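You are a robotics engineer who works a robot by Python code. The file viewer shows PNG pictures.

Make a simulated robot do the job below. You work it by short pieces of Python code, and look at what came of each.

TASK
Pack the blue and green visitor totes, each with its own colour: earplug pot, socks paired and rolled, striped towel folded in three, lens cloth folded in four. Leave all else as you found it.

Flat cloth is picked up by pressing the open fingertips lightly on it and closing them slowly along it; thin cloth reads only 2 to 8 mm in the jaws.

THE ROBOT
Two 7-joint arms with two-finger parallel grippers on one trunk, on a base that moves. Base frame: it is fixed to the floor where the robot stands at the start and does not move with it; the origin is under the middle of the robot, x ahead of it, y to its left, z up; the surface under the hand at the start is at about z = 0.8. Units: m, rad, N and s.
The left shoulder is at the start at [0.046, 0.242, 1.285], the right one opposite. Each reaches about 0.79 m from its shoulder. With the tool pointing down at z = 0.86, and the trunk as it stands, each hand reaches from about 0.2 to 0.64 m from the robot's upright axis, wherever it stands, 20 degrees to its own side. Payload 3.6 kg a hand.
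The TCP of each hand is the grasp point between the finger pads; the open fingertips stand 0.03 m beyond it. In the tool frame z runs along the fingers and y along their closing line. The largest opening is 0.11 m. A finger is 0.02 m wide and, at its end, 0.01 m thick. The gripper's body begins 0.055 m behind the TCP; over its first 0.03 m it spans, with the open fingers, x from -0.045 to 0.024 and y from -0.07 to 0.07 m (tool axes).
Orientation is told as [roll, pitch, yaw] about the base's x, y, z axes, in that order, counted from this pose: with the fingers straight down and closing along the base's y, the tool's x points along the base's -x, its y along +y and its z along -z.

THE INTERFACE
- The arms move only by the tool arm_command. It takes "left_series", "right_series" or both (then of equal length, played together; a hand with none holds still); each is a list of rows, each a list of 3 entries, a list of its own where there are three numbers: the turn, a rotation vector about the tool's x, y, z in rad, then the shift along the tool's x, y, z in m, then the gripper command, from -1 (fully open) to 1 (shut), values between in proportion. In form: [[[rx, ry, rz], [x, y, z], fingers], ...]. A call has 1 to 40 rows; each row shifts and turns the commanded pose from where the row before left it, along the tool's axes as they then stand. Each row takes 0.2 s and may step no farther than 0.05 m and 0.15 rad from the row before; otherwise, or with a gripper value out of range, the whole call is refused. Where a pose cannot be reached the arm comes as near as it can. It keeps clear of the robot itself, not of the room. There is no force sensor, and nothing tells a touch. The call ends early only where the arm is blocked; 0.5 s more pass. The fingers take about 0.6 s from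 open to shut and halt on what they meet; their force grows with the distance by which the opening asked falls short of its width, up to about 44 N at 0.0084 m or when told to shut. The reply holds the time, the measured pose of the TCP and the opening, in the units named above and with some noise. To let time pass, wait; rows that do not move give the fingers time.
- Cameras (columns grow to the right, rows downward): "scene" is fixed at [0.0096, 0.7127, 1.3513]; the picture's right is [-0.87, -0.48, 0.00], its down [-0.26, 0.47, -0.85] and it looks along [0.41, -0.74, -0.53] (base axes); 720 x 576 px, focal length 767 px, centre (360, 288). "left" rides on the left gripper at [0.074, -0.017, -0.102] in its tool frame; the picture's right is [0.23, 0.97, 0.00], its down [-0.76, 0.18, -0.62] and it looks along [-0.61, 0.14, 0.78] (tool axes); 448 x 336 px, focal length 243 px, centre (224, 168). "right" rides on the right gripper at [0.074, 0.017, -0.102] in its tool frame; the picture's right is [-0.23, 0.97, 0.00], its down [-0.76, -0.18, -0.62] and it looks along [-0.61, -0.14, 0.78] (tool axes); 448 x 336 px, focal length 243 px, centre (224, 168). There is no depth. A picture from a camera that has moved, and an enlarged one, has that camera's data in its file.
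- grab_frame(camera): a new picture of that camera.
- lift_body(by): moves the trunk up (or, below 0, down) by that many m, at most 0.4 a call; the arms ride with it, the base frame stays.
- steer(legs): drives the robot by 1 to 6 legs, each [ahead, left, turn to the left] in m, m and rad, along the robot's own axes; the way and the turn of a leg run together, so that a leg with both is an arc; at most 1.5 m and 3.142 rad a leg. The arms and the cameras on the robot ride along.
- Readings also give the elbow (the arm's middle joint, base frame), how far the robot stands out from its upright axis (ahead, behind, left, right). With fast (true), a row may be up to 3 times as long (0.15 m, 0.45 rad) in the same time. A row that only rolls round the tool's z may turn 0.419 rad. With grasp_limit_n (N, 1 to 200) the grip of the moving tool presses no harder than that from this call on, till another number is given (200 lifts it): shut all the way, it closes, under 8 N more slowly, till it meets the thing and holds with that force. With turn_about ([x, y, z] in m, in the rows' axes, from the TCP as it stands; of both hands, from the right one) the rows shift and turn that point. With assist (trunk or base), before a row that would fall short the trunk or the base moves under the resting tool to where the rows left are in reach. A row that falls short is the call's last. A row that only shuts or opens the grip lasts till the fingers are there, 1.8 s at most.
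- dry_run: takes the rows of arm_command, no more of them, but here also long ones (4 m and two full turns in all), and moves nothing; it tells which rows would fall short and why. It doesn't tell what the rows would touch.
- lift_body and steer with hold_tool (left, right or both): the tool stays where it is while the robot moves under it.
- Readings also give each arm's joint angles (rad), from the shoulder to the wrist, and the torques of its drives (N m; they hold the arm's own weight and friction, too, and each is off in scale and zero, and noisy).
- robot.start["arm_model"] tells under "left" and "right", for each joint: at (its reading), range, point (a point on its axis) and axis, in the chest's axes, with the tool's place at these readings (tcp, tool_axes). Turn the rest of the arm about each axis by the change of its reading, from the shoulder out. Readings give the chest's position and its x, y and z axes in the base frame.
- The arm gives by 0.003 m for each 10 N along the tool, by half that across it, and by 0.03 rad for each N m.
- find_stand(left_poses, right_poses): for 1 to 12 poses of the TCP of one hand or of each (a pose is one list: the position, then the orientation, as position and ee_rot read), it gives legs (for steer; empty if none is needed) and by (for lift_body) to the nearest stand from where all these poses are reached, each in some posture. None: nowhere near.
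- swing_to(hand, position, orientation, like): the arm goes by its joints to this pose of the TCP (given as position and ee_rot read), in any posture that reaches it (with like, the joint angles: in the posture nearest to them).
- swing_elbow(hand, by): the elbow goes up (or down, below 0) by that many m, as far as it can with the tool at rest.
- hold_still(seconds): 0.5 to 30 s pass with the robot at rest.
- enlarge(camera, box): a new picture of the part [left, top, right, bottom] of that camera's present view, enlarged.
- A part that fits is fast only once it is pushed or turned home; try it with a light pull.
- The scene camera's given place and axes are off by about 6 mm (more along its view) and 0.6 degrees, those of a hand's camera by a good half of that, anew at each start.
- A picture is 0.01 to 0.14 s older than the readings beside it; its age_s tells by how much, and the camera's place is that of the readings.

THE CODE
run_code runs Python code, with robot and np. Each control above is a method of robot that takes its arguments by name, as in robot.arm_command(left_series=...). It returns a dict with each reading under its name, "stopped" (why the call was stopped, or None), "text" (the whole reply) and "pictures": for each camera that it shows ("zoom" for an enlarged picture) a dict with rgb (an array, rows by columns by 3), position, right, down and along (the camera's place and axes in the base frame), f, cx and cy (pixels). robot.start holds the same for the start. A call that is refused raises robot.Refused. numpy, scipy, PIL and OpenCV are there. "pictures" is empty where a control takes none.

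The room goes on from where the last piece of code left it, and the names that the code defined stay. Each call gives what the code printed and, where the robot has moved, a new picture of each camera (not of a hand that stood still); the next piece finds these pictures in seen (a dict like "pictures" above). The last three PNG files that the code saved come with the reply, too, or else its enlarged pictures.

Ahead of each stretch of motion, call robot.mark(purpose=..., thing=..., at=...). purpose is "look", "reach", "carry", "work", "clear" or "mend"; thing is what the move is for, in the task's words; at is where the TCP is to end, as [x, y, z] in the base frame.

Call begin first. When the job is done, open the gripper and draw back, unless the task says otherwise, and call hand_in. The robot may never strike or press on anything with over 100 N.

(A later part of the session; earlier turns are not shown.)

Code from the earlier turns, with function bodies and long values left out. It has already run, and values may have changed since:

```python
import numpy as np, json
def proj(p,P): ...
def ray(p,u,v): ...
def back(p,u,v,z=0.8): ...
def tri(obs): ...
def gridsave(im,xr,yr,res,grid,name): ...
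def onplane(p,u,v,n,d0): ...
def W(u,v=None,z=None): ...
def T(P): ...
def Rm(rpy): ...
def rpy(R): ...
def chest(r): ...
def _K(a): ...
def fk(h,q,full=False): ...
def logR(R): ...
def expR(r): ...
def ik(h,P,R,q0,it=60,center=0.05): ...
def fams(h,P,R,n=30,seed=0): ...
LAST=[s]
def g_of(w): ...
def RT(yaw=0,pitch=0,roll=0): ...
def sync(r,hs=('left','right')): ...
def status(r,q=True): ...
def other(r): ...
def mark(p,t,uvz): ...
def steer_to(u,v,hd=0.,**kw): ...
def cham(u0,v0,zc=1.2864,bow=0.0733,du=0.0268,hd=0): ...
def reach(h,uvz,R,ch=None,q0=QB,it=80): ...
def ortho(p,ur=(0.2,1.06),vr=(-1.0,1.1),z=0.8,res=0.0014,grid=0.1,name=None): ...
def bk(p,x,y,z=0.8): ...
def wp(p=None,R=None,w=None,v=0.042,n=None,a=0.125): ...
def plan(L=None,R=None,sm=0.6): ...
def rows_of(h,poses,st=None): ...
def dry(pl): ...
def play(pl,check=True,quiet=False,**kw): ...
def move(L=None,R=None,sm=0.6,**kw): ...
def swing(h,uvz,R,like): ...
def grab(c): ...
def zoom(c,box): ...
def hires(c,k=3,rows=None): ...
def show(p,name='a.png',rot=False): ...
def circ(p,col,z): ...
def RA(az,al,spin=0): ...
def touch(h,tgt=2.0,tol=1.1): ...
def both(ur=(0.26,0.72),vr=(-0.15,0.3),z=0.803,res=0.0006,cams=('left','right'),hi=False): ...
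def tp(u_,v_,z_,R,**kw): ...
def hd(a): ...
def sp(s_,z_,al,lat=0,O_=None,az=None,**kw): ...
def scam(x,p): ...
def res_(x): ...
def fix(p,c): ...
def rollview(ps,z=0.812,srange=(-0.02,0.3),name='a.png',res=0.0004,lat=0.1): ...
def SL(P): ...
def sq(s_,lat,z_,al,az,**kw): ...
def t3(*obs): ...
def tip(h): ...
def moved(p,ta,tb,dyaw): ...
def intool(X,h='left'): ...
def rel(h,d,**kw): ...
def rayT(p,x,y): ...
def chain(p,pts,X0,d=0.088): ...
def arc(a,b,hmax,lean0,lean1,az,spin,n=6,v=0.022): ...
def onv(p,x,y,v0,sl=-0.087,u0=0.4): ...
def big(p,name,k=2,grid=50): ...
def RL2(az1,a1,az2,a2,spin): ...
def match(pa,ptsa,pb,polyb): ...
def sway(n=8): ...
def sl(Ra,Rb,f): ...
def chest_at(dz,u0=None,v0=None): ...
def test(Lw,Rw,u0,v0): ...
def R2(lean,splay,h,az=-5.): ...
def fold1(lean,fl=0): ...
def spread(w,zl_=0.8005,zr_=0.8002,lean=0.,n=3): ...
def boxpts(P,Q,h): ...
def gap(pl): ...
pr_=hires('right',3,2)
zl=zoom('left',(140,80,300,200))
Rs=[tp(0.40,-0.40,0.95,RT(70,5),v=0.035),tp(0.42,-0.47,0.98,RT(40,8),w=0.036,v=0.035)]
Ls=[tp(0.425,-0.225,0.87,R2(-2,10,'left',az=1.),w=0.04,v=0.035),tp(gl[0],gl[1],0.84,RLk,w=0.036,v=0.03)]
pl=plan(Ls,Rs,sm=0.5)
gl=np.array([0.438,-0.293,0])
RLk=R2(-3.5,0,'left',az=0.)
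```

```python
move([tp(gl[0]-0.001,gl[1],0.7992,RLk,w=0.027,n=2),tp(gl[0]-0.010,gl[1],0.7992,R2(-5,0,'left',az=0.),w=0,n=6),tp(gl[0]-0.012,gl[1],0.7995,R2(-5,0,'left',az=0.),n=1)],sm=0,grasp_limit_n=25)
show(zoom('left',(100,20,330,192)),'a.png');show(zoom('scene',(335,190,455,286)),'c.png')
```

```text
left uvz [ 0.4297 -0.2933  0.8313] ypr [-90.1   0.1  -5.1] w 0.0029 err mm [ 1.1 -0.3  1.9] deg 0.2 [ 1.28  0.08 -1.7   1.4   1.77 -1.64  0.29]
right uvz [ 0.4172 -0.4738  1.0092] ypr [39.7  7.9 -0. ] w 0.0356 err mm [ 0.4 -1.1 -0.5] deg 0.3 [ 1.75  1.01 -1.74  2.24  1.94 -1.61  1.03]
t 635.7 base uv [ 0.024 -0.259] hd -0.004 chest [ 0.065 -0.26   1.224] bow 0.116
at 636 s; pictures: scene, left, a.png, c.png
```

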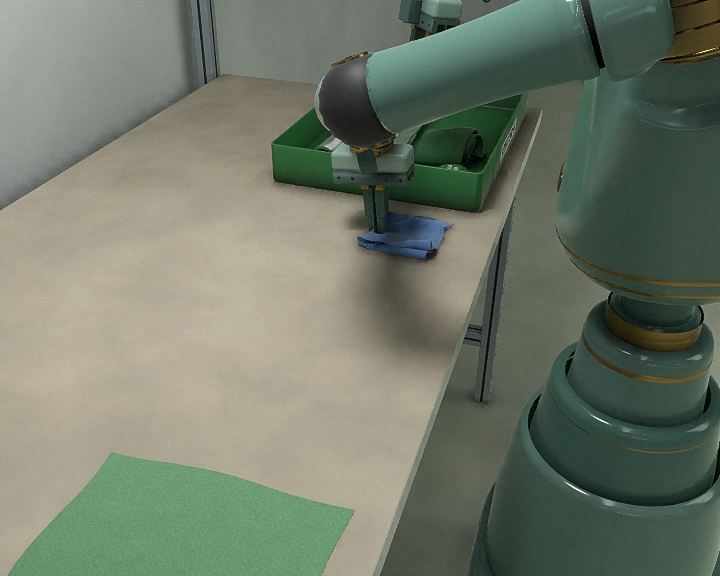

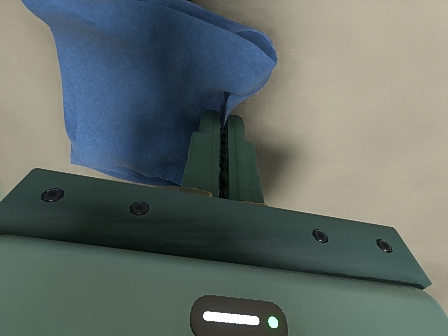

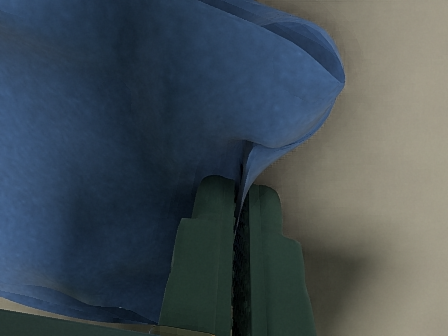

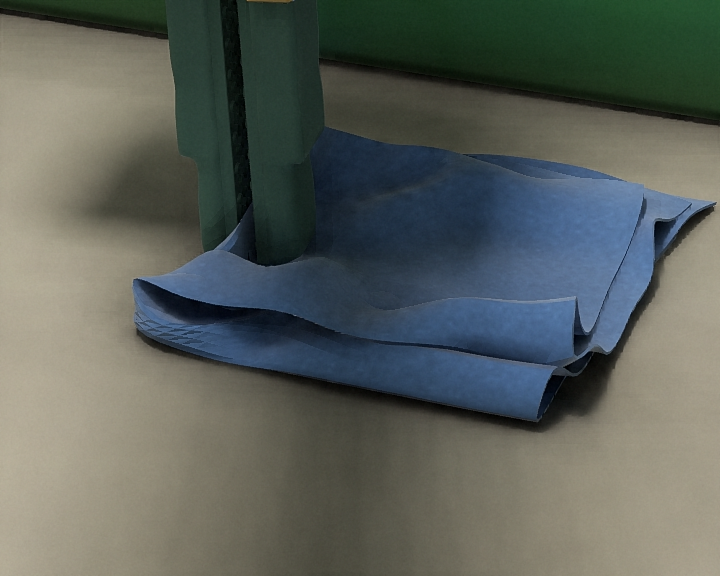

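```python
mark('carry','blue lens cloth',(0.41,-0.29,0.92))
move([tp(0.422,-0.293,0.83,R2(-7,0,'left',az=0.),v=0.01),tp(0.402,-0.292,0.875,R2(-10,0,'left',az=0.),v=0.015)],sm=0.4)
show(zoom('left',(60,0,330,202)),'a.png');show(zoom('scene',(325,150,475,270)),'c.png');show(zoom('right',(270,0,448,134)),'b.png')
```

```text
left uvz [ 0.4067 -0.2916  0.9036] ypr [-89.9   0.1 -10. ] w 0.0029 err mm [-0.5  0.4 -0.9] deg 0.2 [ 1.42  0.12 -1.67  1.57  2.02 -1.75  0.43]
right uvz [ 0.4174 -0.4739  1.0091] ypr [39.7  7.9 -0. ] w 0.0356 err mm [ 0.6 -1.2 -0.6] deg 0.3 [ 1.75  1.01 -1.74  2.24  1.94 -1.61  1.03]
t 637.8 base uv [ 0.024 -0.259] hd -0.004 chest [ 0.065 -0.26   1.224] bow 0.117
at 638 s; pictures: scene, left, a.png, c.png, b.png
```

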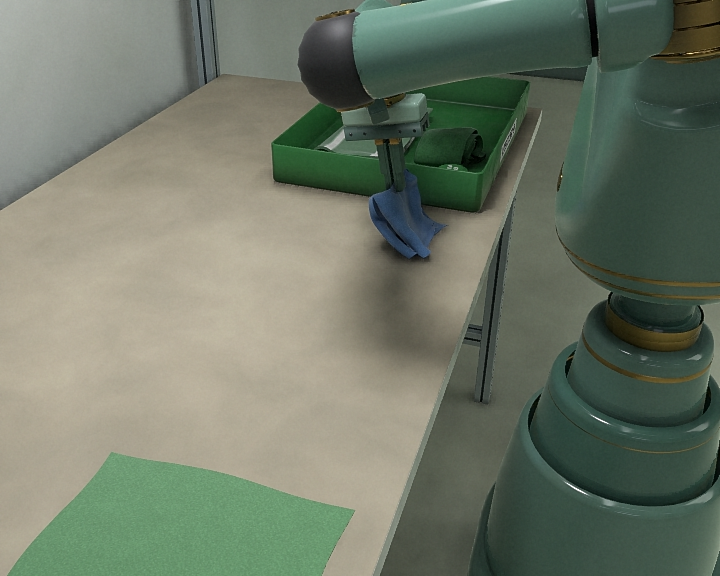

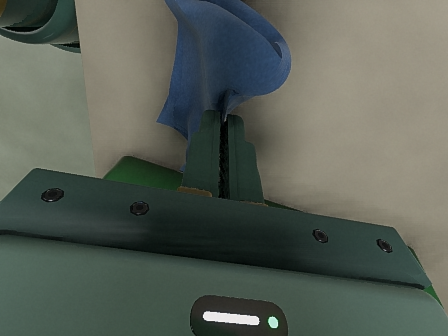

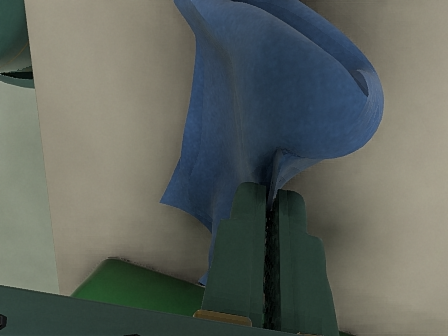

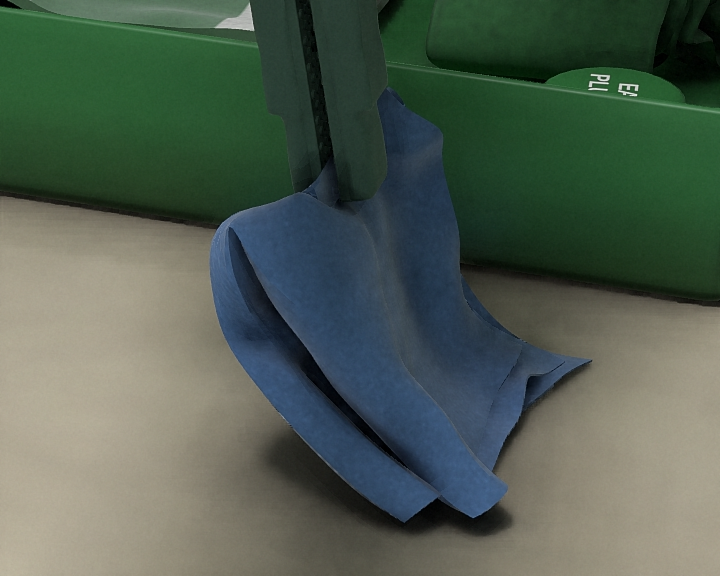

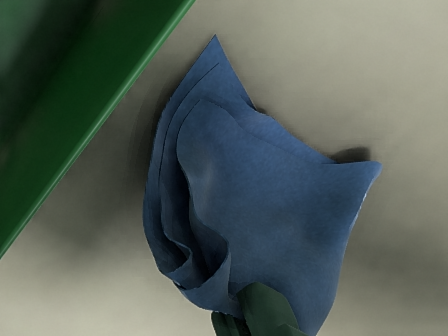

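```python
mark('carry','blue lens cloth',(0.40,-0.20,1.02))
move([tp(0.388,-0.288,0.925,R2(-10,0,'left',az=0.),v=0.015),tp(0.395,-0.22,0.975,RA(-150,10,-60),v=0.02,a=0.08)],sm=0.4)
show(zoom('left',(60,0,330,202)),'a.png');show(zoom('scene',(300,60,500,220)),'c.png');show(grab('right'),'b.png')
```

```text
left uvz [ 0.3993 -0.2173  1.0044] ypr [-60.3   0.1 -10.3] w 0.0029 err mm [-0.2  0.1 -0.1] deg 0.5 [ 1.69  0.43 -1.67  1.93  2.21 -1.67  0.94]
right uvz [ 0.4175 -0.4738  1.009 ] ypr [39.7  7.9 -0. ] w 0.0356 err mm [ 0.7 -1.1 -0.7] deg 0.3 [ 1.75  1.01 -1.74  2.24  1.94 -1.61  1.03]
t 640.5 base uv [ 0.024 -0.259] hd -0.004 chest [ 0.066 -0.26   1.224] bow 0.117
at 641 s; pictures: scene, left, a.png, c.png, b.png
```

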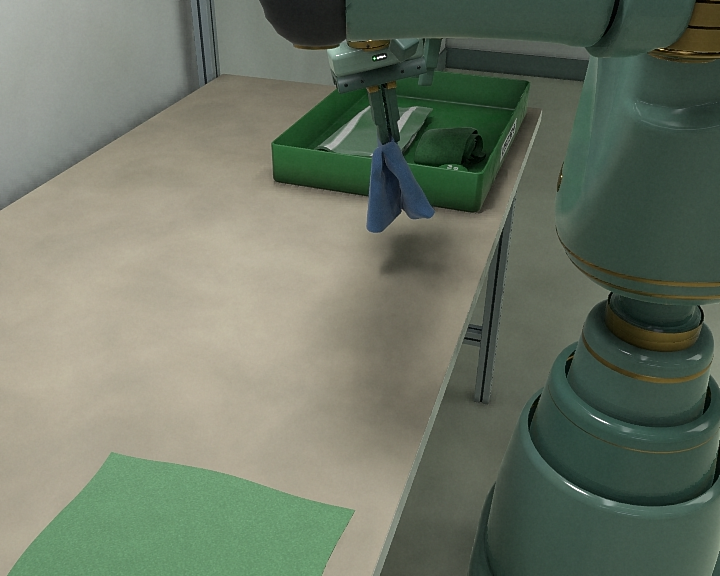

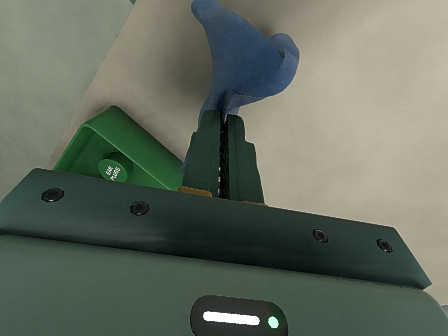

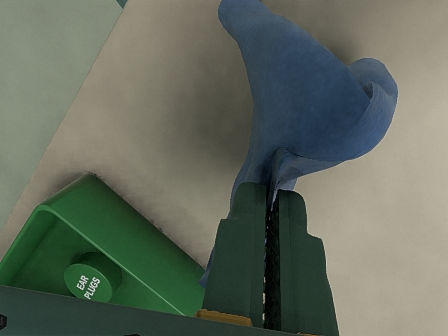

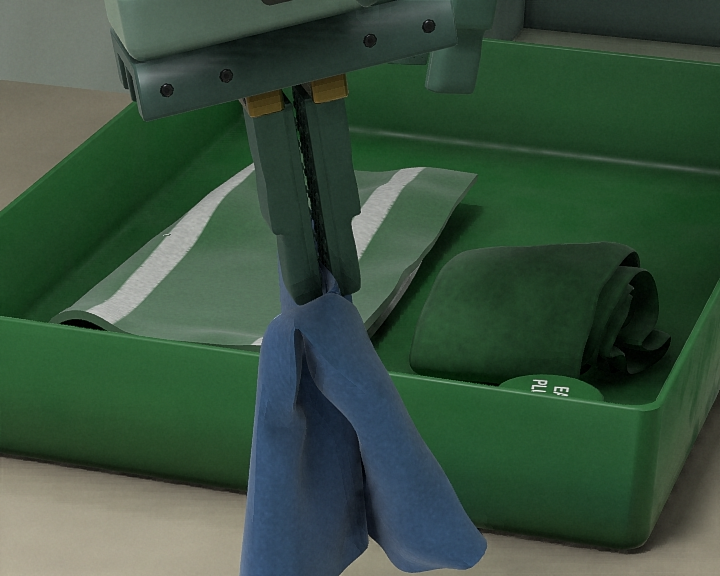

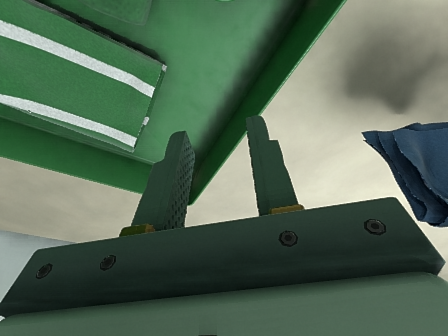

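```python
mark('carry','blue lens cloth',(0.40,0.84,1.045))
move([tp(0.392,-0.06,1.02,RA(-90,35,0),v=0.025,a=0.1)],sm=0.6)
show(zoom('scene',(260,40,520,248)),'c.png')
steer_to(0.03,0.62)
print(tip('left'),tip('right'))
pl_=hires('left',2,2);show(pl_,'a.png')
ortho(pl_,(0.28,0.70),(0.5,1.05),z=0.812,res=0.0007,grid=0.05,name='b.png');
```

```text
left uvz [ 0.3927 -0.0414  1.0441] ypr [ -0.2  -0.  -35.2] w 0.0029 err mm [ 0.7  1.4 -0.5] deg 0.3 [ 1.6   1.32 -1.55  2.22  2.28 -1.25  1.13]
right uvz [ 0.4174 -0.4738  1.009 ] ypr [39.7  7.9 -0. ] w 0.0356 err mm [ 0.6 -1.1 -0.7] deg 0.3 [ 1.75  1.01 -1.74  2.24  1.94 -1.61  1.03]
t 644.0 base uv [ 0.024 -0.259] hd -0.004 chest [ 0.065 -0.26   1.224] bow 0.117
left uvz [0.3856 0.8426 1.0443] ypr [  1.2  -0.  -35.2] w 0.0029 err mm [0. 0. 0.] deg 0.0 [ 1.6   1.32 -1.55  2.22  2.27 -1.25  1.14]
right uvz [0.4188 0.4113 1.0093] ypr [40.7  7.8 -0.1] w 0.0356 err mm [0. 0. 0.] deg 0.0 [ 1.75  1.01 -1.74  2.24  1.94 -1.61  1.03]
t 649.7 base uv [0.021 0.616] hd 0.015 chest [0.063 0.619 1.224] bow 0.116
[0.3859 0.8253 1.0198] [0.422  0.4139 0.9796]
at 650 s; pictures: scene, right, left, c.png, a.png, b.png
```

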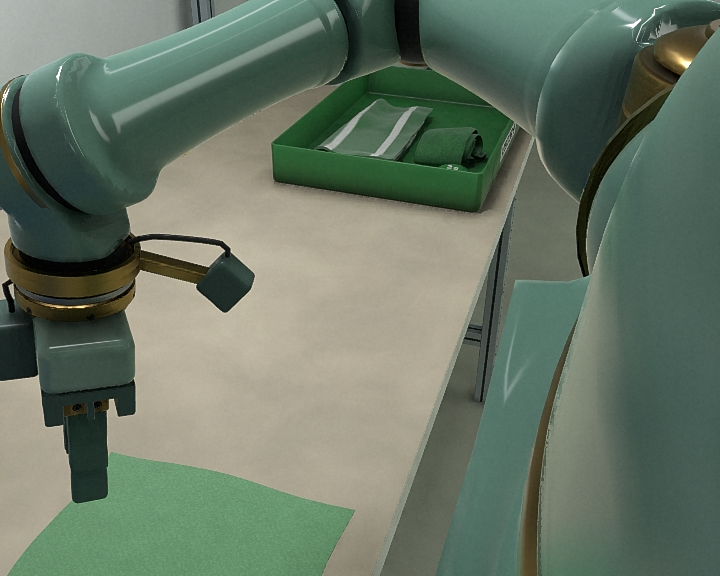

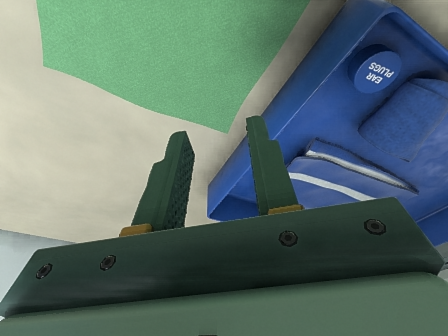

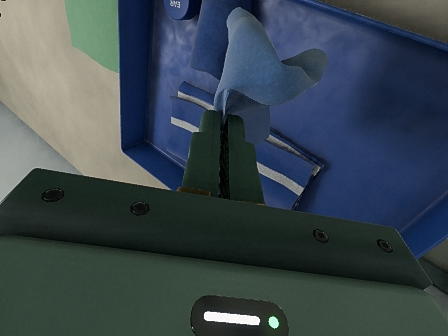

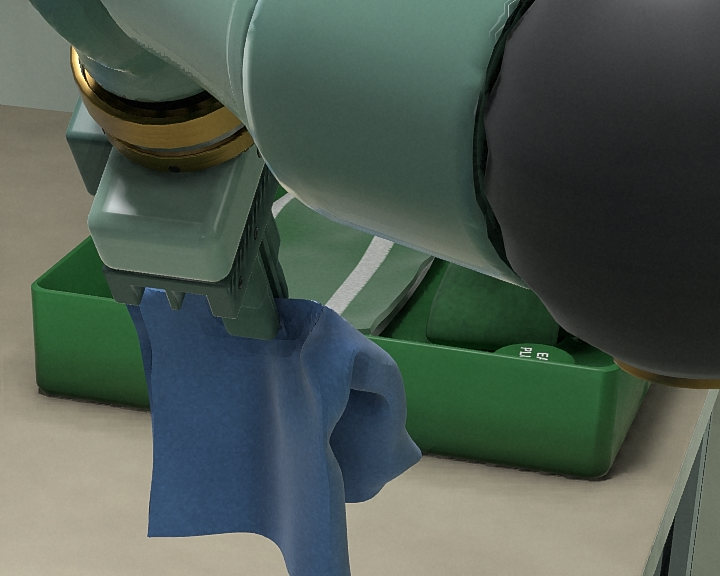

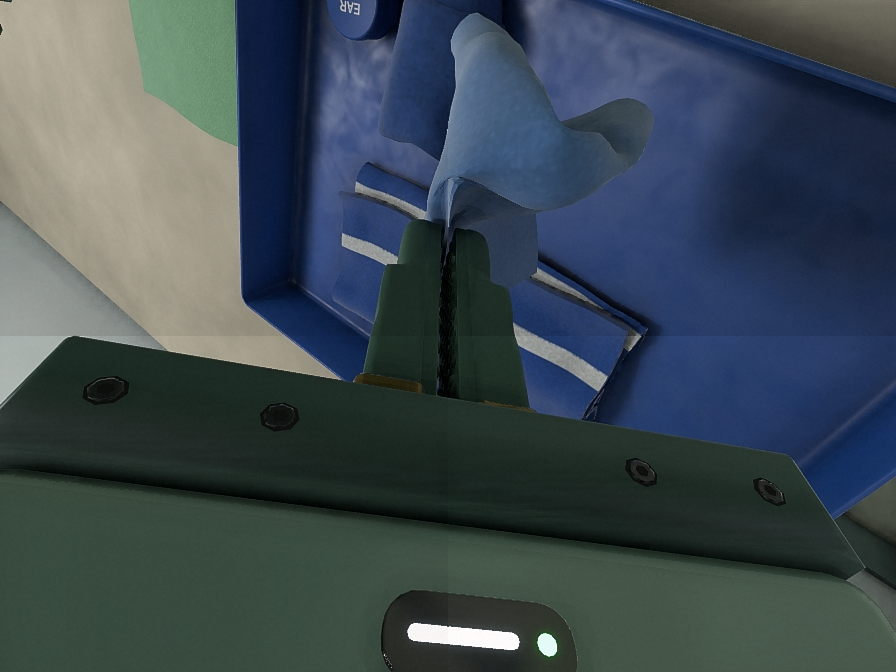

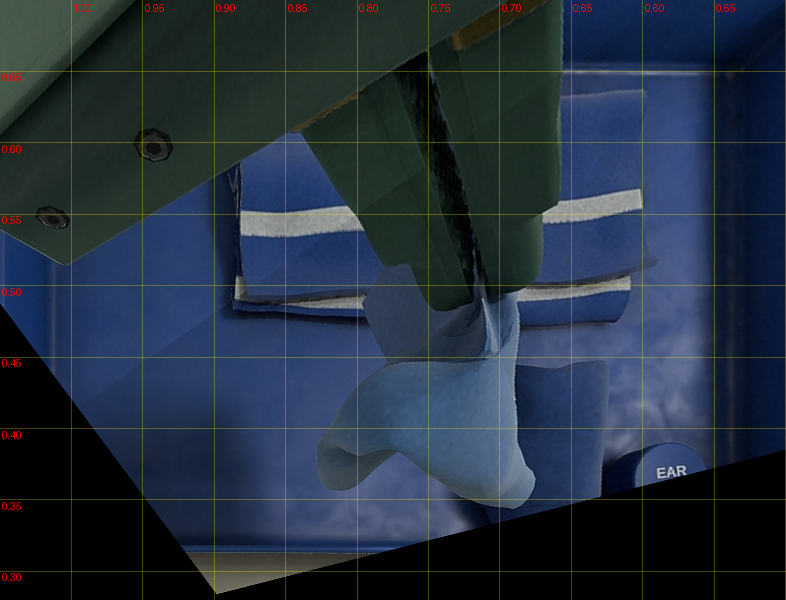

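```python
uc=0.396
mark('carry','blue lens cloth',(uc,0.885,0.91))
move([tp(uc,0.798,0.945,RA(-90,43,0),v=0.025),tp(uc,0.800,0.906,RA(-90,45,0),v=0.015),tp(uc,0.865,0.888,RA(-90,42,0),v=0.014)],sm=0.4)
show(hires('left',2,2),'a.png');show(zoom('right',(288,0,448,200)),'b.png')
```

```text
left uvz [0.3962 0.8842 0.9104] ypr [ -0.2   0.2 -41.8] w 0.0029 err mm [ 0.2 -0.9  0.1] deg 0.4 [ 1.19  1.3  -1.57  1.93  2.3  -0.98  0.5 ]
right uvz [0.4185 0.4101 1.0092] ypr [40.7  7.9 -0. ] w 0.0356 err mm [-0.3 -1.2 -0.1] deg 0.2 [ 1.75  1.01 -1.74  2.24  1.94 -1.61  1.03]
t 652.7 base uv [0.021 0.616] hd 0.015 chest [0.063 0.618 1.224] bow 0.116
at 653 s; pictures: scene, left, a.png, b.png
```

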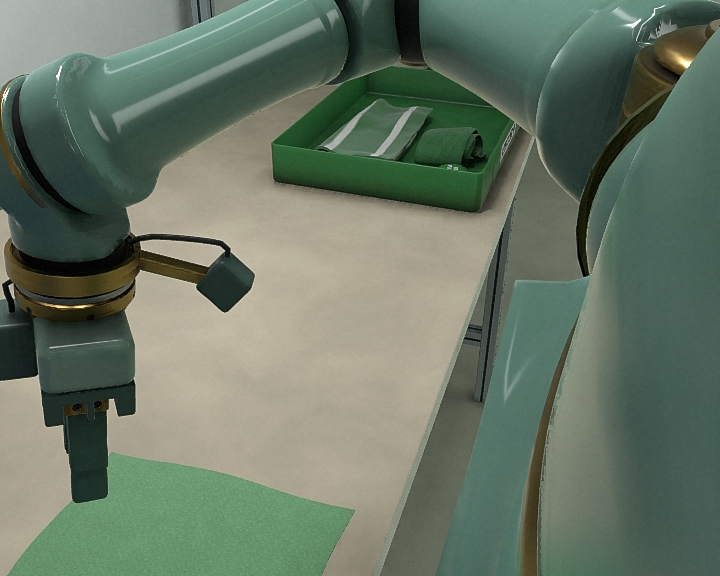

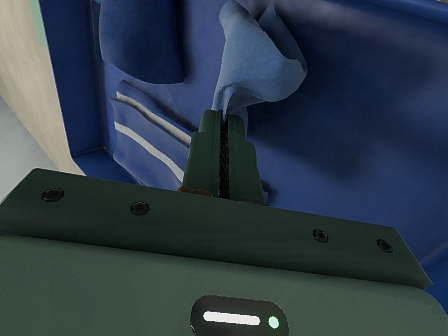

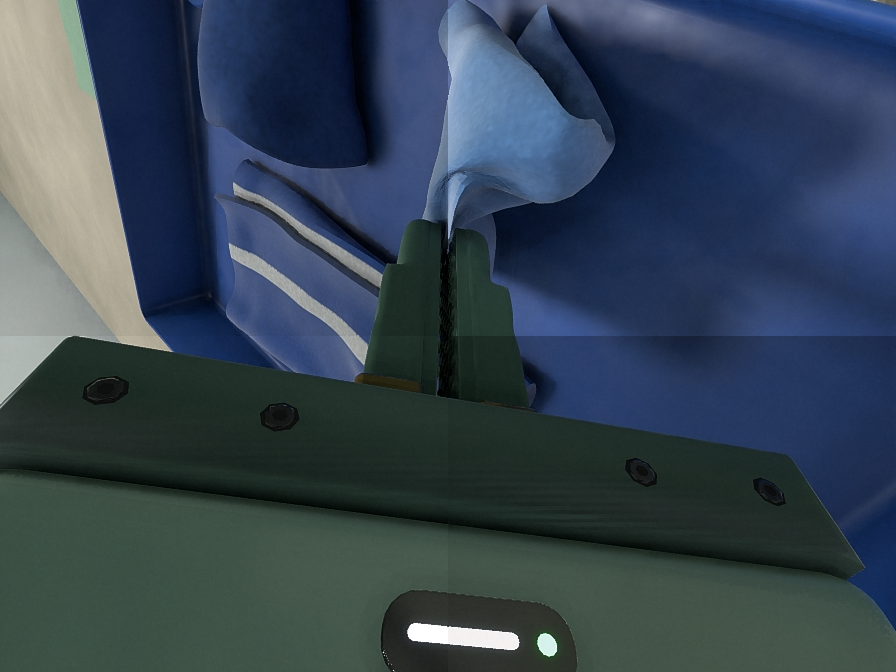

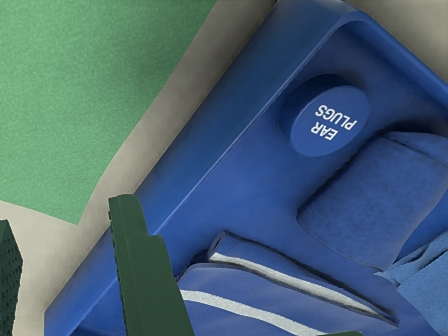

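```python
print(bk(hires('left',2,1),545,5,0.805))
mark('carry','blue lens cloth',(uc,0.922,0.841))
move([tp(uc,0.893,0.864,RA(-90,34,0),v=0.014),tp(uc,0.911,0.834,RA(-90,23,0),v=0.014),tp(uc,0.916,0.812,RA(-90,12,0),v=0.012)],sm=0.4)
show(hires('left',2,2),'a.png')
```

```text
[0.332  0.8229 0.805 ]
left uvz [0.3963 0.9221 0.8425] ypr [  0.   -0.1 -11.8] w 0.0029 err mm [ 0.3 -0.1  1.2] deg 0.2 [ 1.28  1.17 -1.75  1.95  1.67 -1.15  1.1 ]
right uvz [0.4184 0.41   1.0093] ypr [40.7  7.9 -0. ] w 0.0356 err mm [-0.4 -1.2  0. ] deg 0.2 [ 1.75  1.01 -1.74  2.24  1.93 -1.61  1.03]
t 654.6 base uv [0.021 0.616] hd 0.015 chest [0.063 0.618 1.225] bow 0.116
at 655 s; pictures: scene, left, a.png
```

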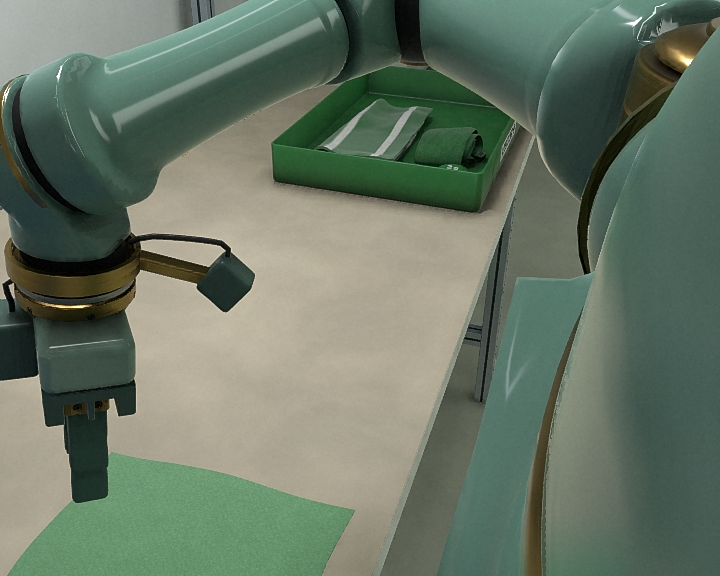

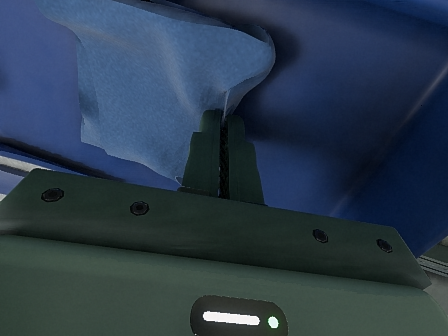

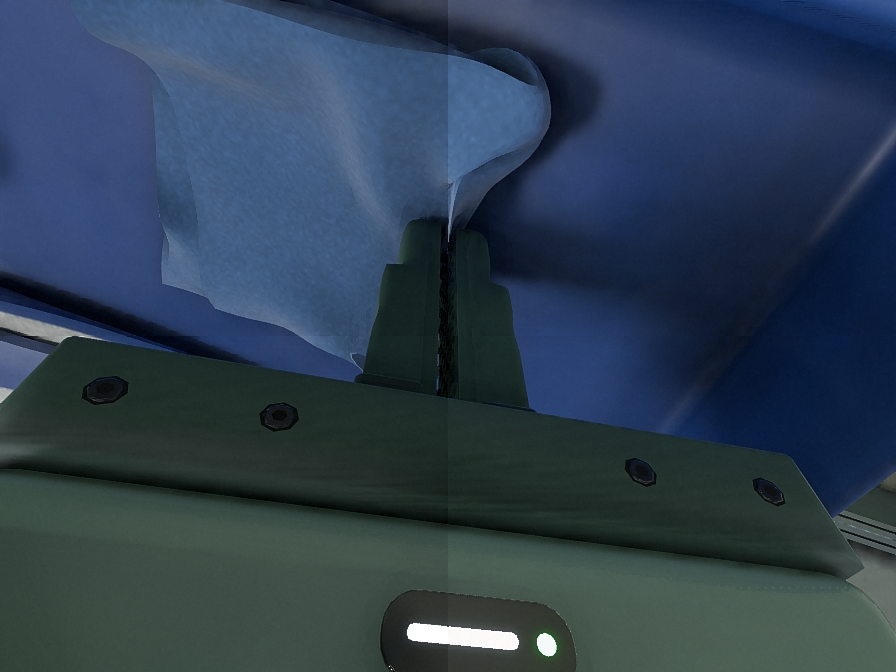

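```python
mark('clear','blue lens cloth',(0.365,0.885,0.93))
move([tp(uc,0.920,0.815,RA(-90,5,0),w=0.022,n=3),tp(uc,0.926,0.845,RA(-90,2,0),v=0.015),tp(0.36,0.885,0.90,RT(0),w=0.07,v=0.025)],sm=0.3,grasp_limit_n=200)
pl_=hires('left',3,2);show(pl_,'a.png')
ortho(pl_,(0.30,0.52),(0.76,1.0),z=0.812,res=0.0003,grid=0.02,name='b.png');
```

```text
left uvz [0.36   0.8841 0.9304] ypr [0.3 0.1 0.2] w 0.0697 err mm [-0.  -0.9  0.4] deg 0.4 [ 1.51  1.13 -1.77  2.3   1.76 -1.63  1.68]
right uvz [0.4185 0.41   1.0092] ypr [40.7  7.9 -0. ] w 0.0356 err mm [-0.3 -1.3 -0.1] deg 0.2 [ 1.75  1.01 -1.74  2.24  1.93 -1.61  1.03]
t 656.8 base uv [0.021 0.616] hd 0.015 chest [0.063 0.618 1.225] bow 0.116
at 657 s; pictures: scene, left, a.png, b.png
```

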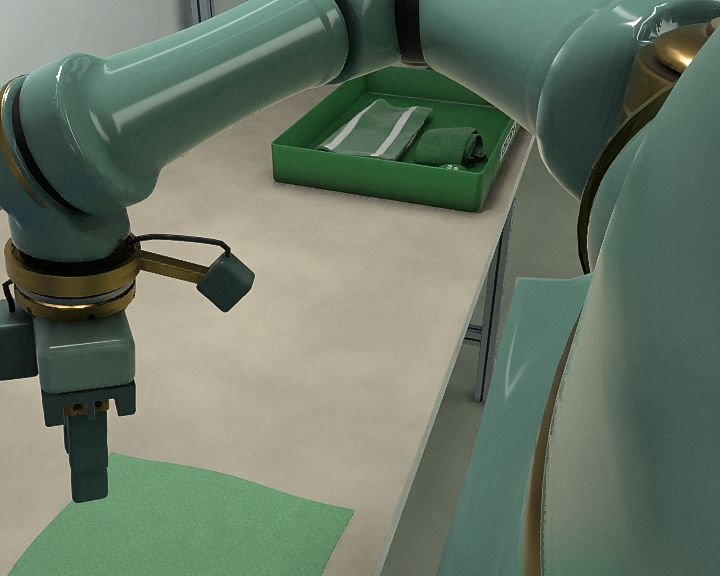

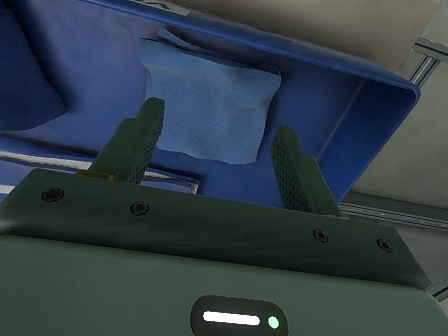

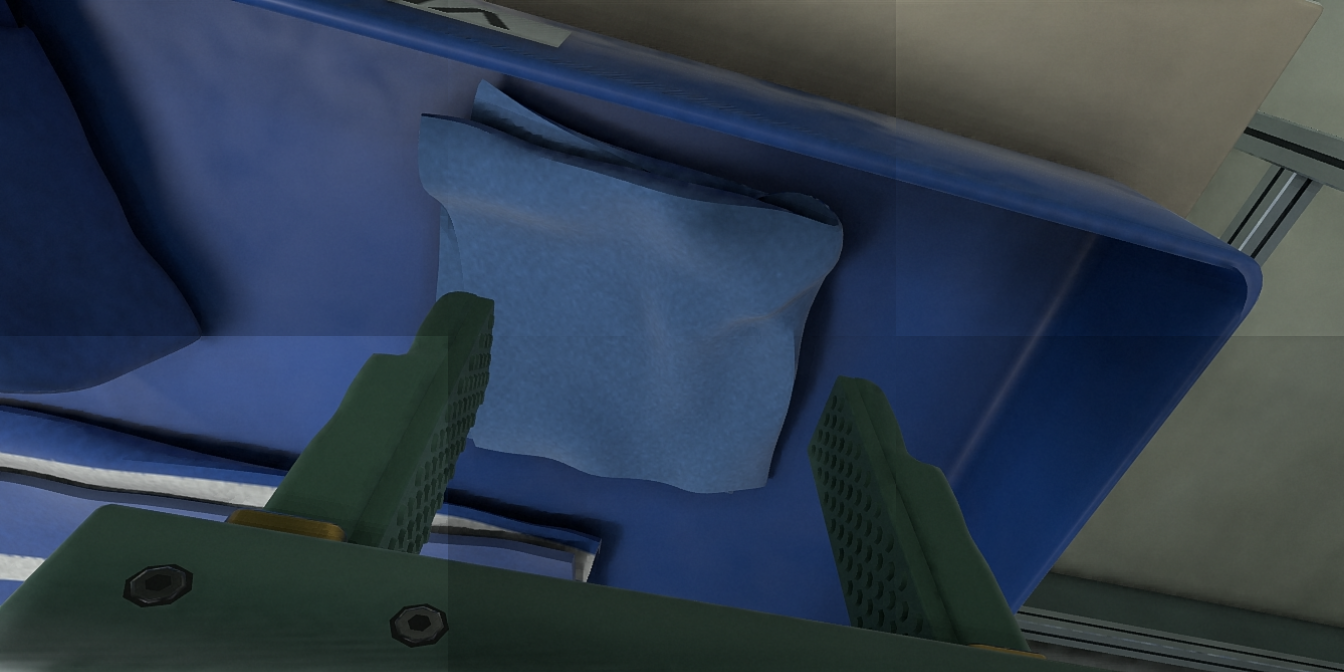

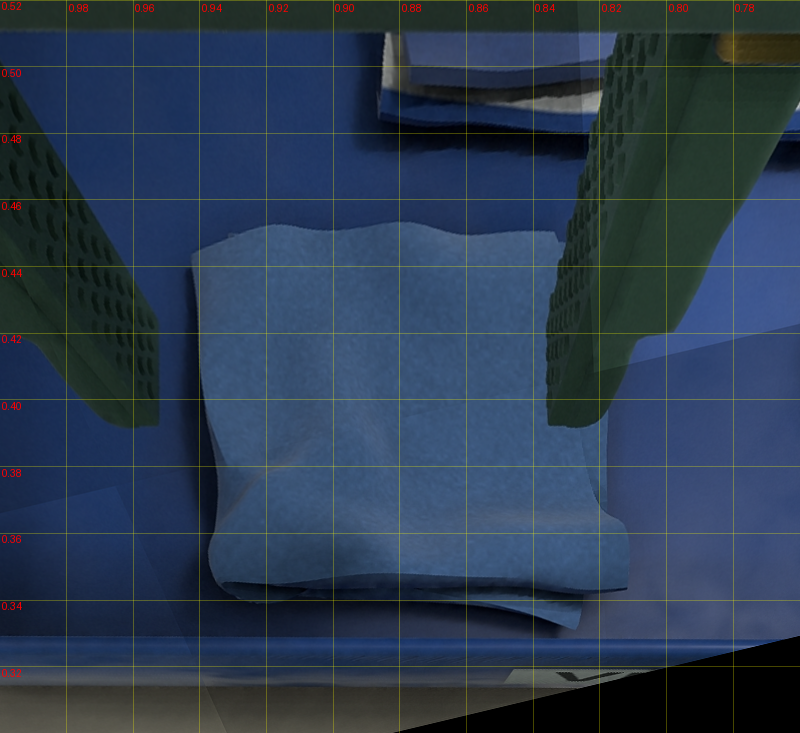

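```python
ortho(hires('right',3,2),(0.25,0.62),(0.18,0.56),z=0.801,res=0.0005,grid=0.05,name='a.png')
ortho(hires('scene',3),(0.25,0.62),(0.18,0.56),z=0.801,res=0.0005,grid=0.05,name='b.png')
def row(u,pts): return [tp(u,v,z,RA(-90,l,0)) for v,z,l in pts]
pts=[(0.36,0.90,0),(0.36,0.80,0),(0.345,0.88,8),(0.29,0.945,30),(0.23,0.93,42),(0.30,0.885,42),(0.345,0.84,28),(0.36,0.81,15)]
for u0,v0 in[(0.025,0.38),(0.025,0.33)]:
    print(u0,v0,test([tp(0.40,0.62,0.98,RT(0))]+row(0.533,pts),[None]+row(0.312,pts),u0,v0))
```

```text
0.025 0.38 right hand would fall short: row 4 (row 4: the arm would meet the robot's body; short by 0.037 m and 0.157 rad; another posture of the arm reaches the last pose; with assist the robot looks for a place from which the rows are in reach)
0.025 0.33 right hand would fall short: row 4 (row 4: the arm would meet the robot's body; short by 0.01 m and 0.035 rad; another posture of the arm reaches the last pose; with assist the robot looks for a place from which the rows are in reach)
at 657 s; pictures: scene, a.png, b.png
```

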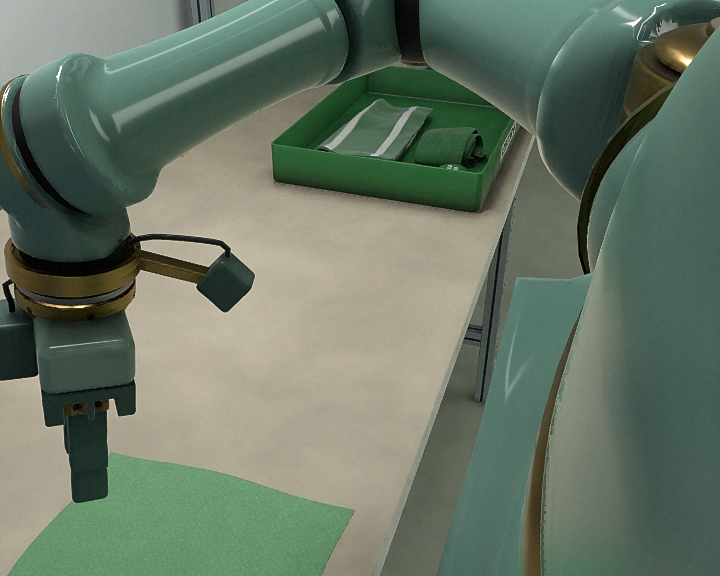

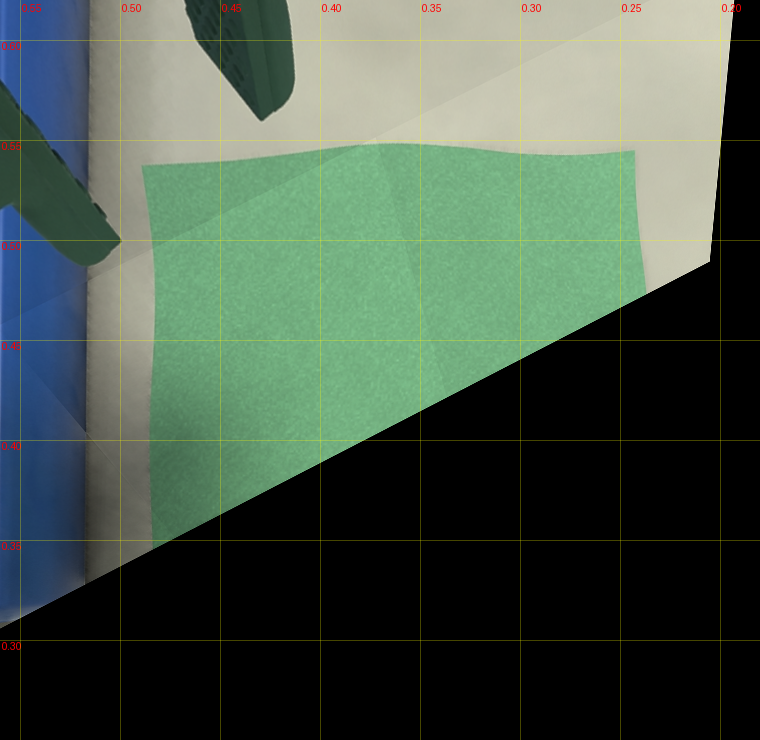

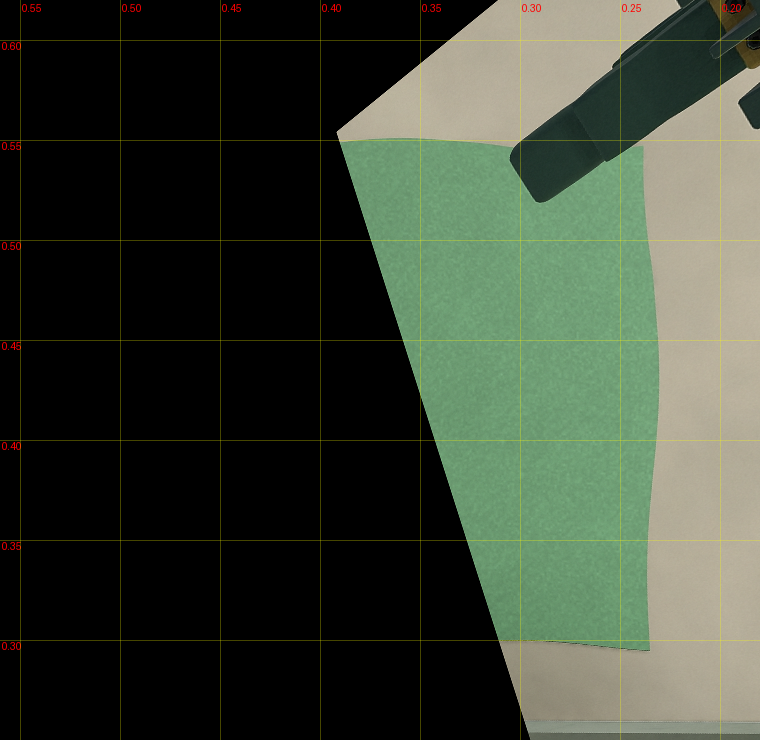

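```python
import inspect
p=grab('scene'); show(p,'s.png')
```

```text
at 657 s; pictures: s.png
```

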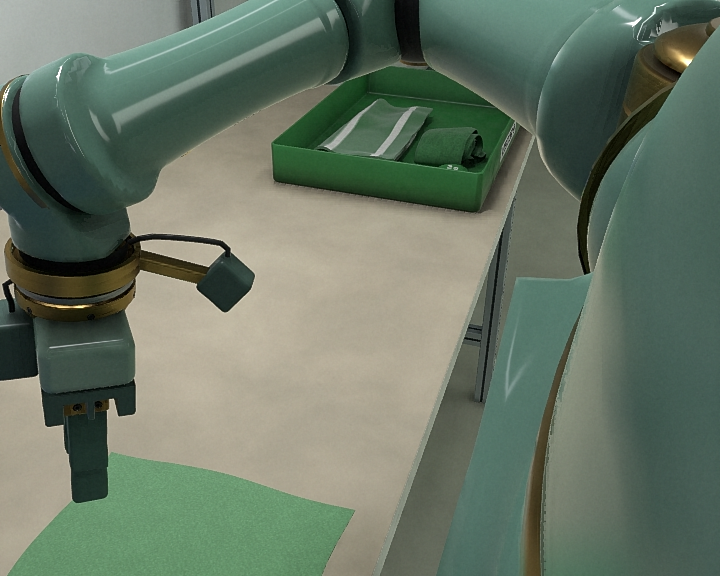

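```python
status(LAST[0])
pr=grab('right'); big(pr,'a.png',2)
ortho(pr,(0.2,0.65),(0.12,0.6),z=0.801,res=0.0006,grid=0.05,name='b.png')
pl_=grab('left'); big(pl_,'c.png',2)
```

```text
left uvz [0.36   0.8841 0.9304] ypr [0.3 0.1 0.2] w 0.0697 err mm [-0.  -0.9  0.4] deg 0.4 [ 1.51  1.13 -1.77  2.3   1.76 -1.63  1.68]
right uvz [0.4185 0.41   1.0092] ypr [40.7  7.9 -0. ] w 0.0356 err mm [-0.3 -1.3 -0.1] deg 0.2 [ 1.75  1.01 -1.74  2.24  1.93 -1.61  1.03]
t 656.8 base uv [0.021 0.616] hd 0.015 chest [0.063 0.618 1.225] bow 0.116
at 657 s; pictures: a.png, b.png, c.png
```

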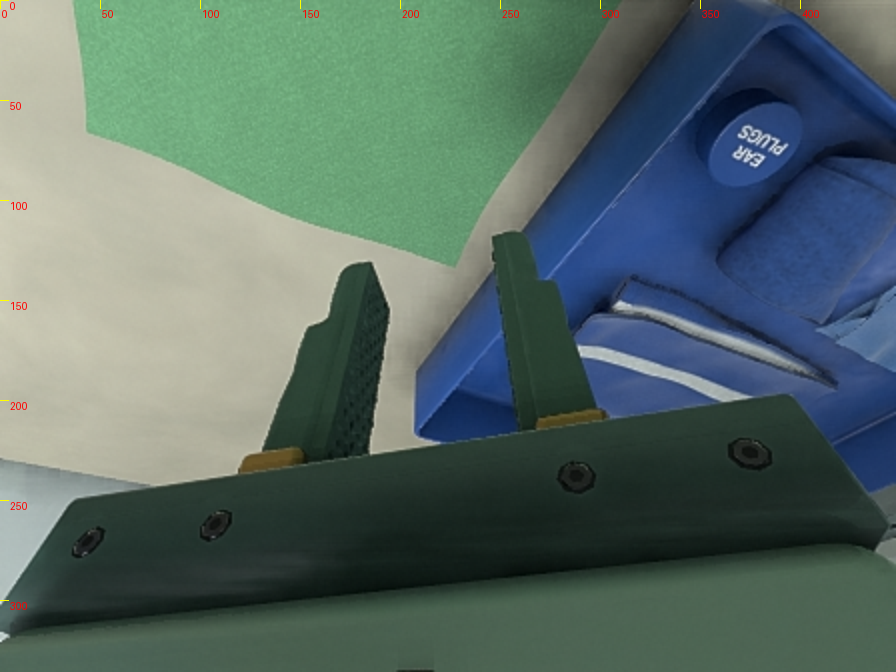

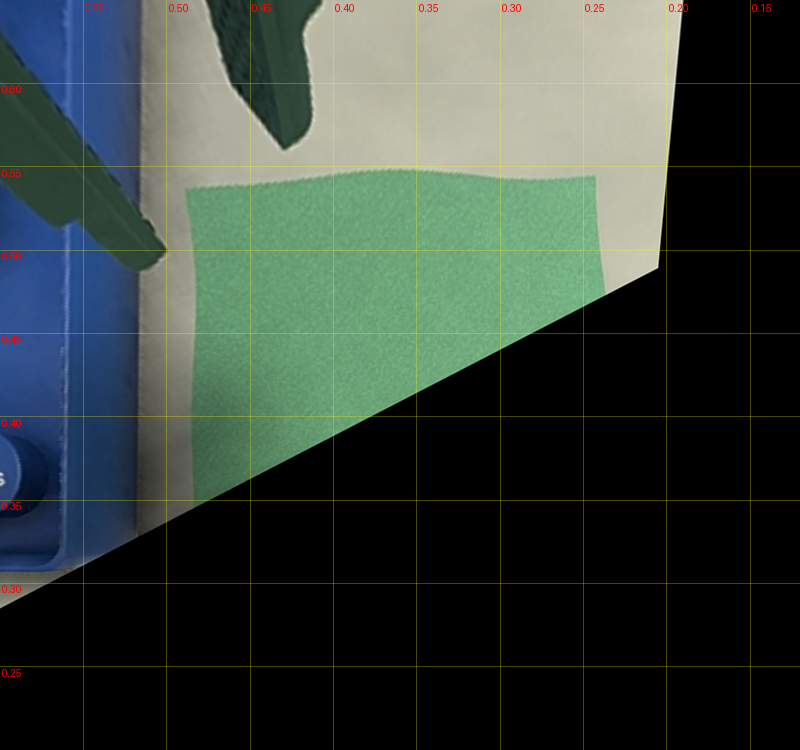

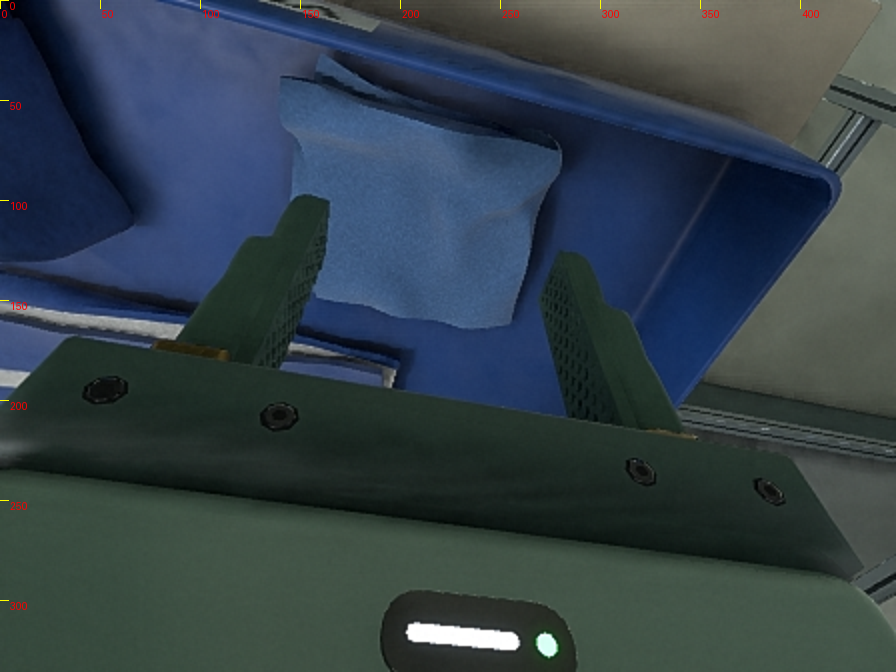

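```python
def f1(uu,du=0.03,vm=0.362):
    P=[(0,vm,0.86,0),(0,vm,0.7975,0),(du*0.4,vm-0.017,0.88,8),(du,vm-0.072,0.945,30),(du,vm-0.13,0.93,42),(du,vm-0.06,0.885,42),(du,vm-0.017,0.84,28),(du,vm,0.81,15)]
    return [tp(uu+a,b,c,RA(-90,l,0)) for a,b,c,l in P]
for base in ((0.02,0.38),(0.02,0.33),(0.0,0.38)):
  for nm,(ul,ur_) in (('Lfar',(0.529,0.32)),('Lnear',(0.32,0.529))):
    for du in (0.0,0.04):
        try: t=test(f1(ul,du),f1(ur_,du),*base)
        except Exception as e: t='ERR '+str(e)
        print(base,nm,du,t[:330].replace('\n',' '));print()
```

```text
(0.02, 0.38) Lfar 0.0 every row is in reach

(0.02, 0.38) Lfar 0.04 every row is in reach

(0.02, 0.38) Lnear 0.0 every row is in reach

(0.02, 0.38) Lnear 0.04 every row is in reach

(0.02, 0.33) Lfar 0.0 every row is in reach

(0.02, 0.33) Lfar 0.04 every row is in reach

(0.02, 0.33) Lnear 0.0 every row is in reach

(0.02, 0.33) Lnear 0.04 right hand would fall short: row 4, 5 (row 4: joint 2 at its end (1 is at the shoulder); short by 0.027 m and 0.122 rad; the last pose is in reach with the trunk moved by -0.15 m; with assist the robot looks for a place from which the rows are in reach)

(0.0, 0.38) Lfar 0.0 every row is in reach

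(0.0, 0.38) Lfar 0.04 every row is in reach

(0.0, 0.38) Lnear 0.0 every row is in reach

(0.0, 0.38) Lnear 0.04 right hand would fall short: row 4, 5 (row 4: joint 2 at its end (1 is at the shoulder); short by 0.012 m and 0.052 rad; the last pose is in reach with the trunk moved by -0.1 m; with assist the robot looks for a place from which the rows are in reach)
at 657 s; pictures: scene
```

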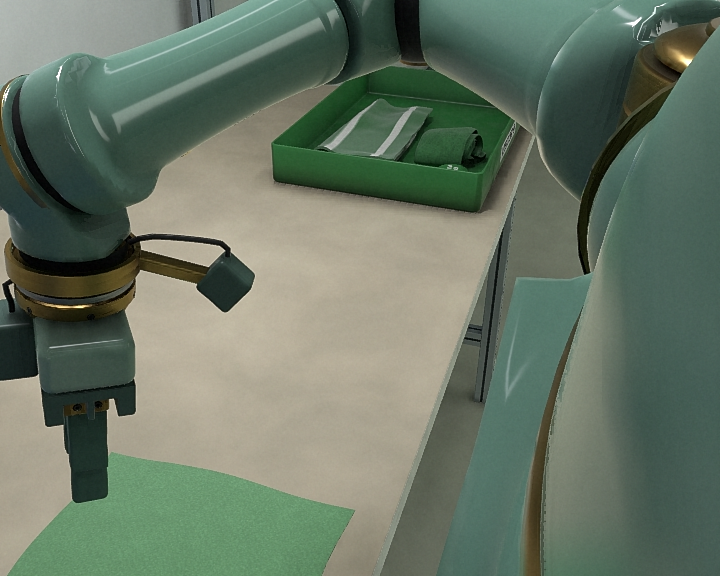

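```python
mark('reach','green lens cloth',(0.529,0.362,0.91))
move([tp(0.40,0.87,0.95,RT(0),w=0.05),tp(0.50,0.80,0.97,RT(0),w=0.032)],None)
steer_to(0.02,0.38,hold_tool='right')
pl=plan([tp(0.529,0.45,0.95,RT(0)),tp(0.529,0.362,0.88,RT(0))],[tp(0.34,0.37,0.94,RT(10,2),w=0.032),tp(0.32,0.362,0.88,RT(0))])
print(gap(pl),dry(pl))
```

```text
left uvz [0.5005 0.7986 1.0012] ypr [ 0.1 -0.1  0.3] w 0.032 err mm [ 0.5 -1.4  1.2] deg 0.3 [ 1.72  0.67 -1.71  1.76  2.11 -1.75  1.62]
right uvz [0.4186 0.4101 1.0092] ypr [40.7  7.9 -0. ] w 0.0356 err mm [-0.2 -1.2 -0.1] deg 0.2 [ 1.75  1.01 -1.74  2.25  1.94 -1.61  1.03]
t 658.7 base uv [0.021 0.616] hd 0.013 chest [0.063 0.618 1.224] bow 0.117
left uvz [0.5013 0.556  1.0002] ypr [-0.6 -0.1  0.3] w 0.032 err mm [0. 0. 0.] deg 0.0 [ 1.72  0.67 -1.71  1.76  2.11 -1.75  1.62]
right uvz [0.4181 0.4097 1.0089] ypr [40.4  7.7 -0.1] w 0.0356 err mm [0. 0. 0.] deg 0.0 [ 1.78  0.19 -1.74  1.86  1.97 -1.58  1.44]
t 664.1 base uv [0.021 0.381] hd 0.005 chest [0.063 0.38  1.224] bow 0.117
[0.027 0.012 0.015 0.023 0.035 0.042 0.044 0.047 0.049] every row is in reach
at 664 s; pictures: scene, left
```

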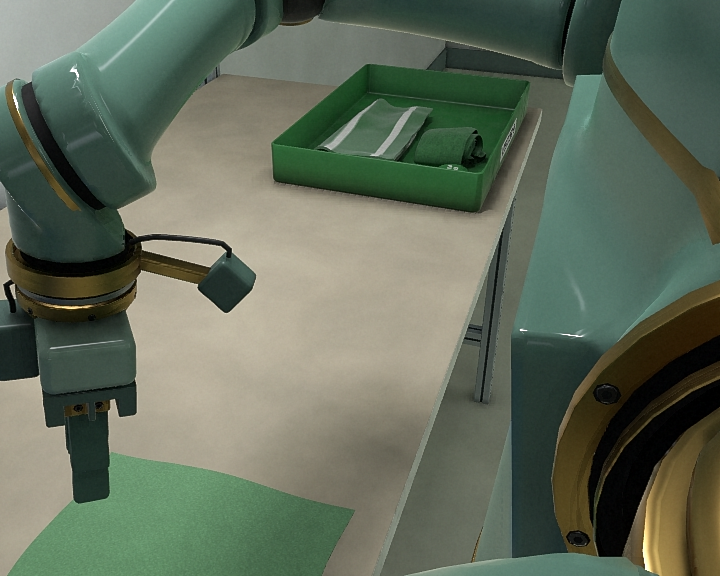

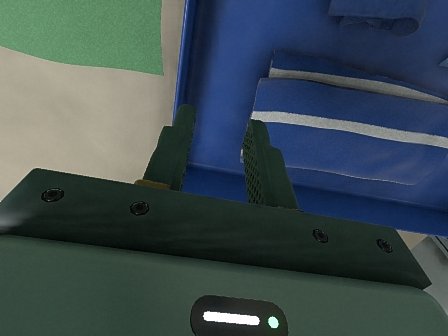

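```python
pl=plan([tp(0.529,0.52,0.96,RT(0)),tp(0.529,0.40,0.92,RT(0)),tp(0.529,0.362,0.89,RT(0))],[tp(0.35,0.37,0.95,RT(18,3),w=0.032),tp(0.32,0.362,0.91,RT(0)),tp(0.32,0.362,0.89,RT(0))])
print(gap(pl))
if gap(pl).min()>0.02:
    play(pl)
    both((0.24,0.62),(0.18,0.56),z=0.801,res=0.0005)
```

```text
[0.032 0.033 0.044 0.054 0.049 0.047 0.049 0.05  0.049]
left uvz [0.5287 0.3613 0.9202] ypr [-0.2 -0.2  0.3] w 0.032 err mm [-0.3 -0.7  0.2] deg 0.4 [ 1.54  0.04 -1.73  1.18  1.99 -1.64  1.65]
right uvz [0.3201 0.3622 0.9199] ypr [-0.  -0.1  0.1] w 0.0328 err mm [ 0.1  0.2 -0.1] deg 0.2 [ 1.72  0.2  -1.99  2.12  1.78 -1.42  2.36]
t 666.4 base uv [0.021 0.381] hd 0.005 chest [0.062 0.38  1.224] bow 0.116
at 666 s; pictures: scene, right, left, a.png, b.png
```

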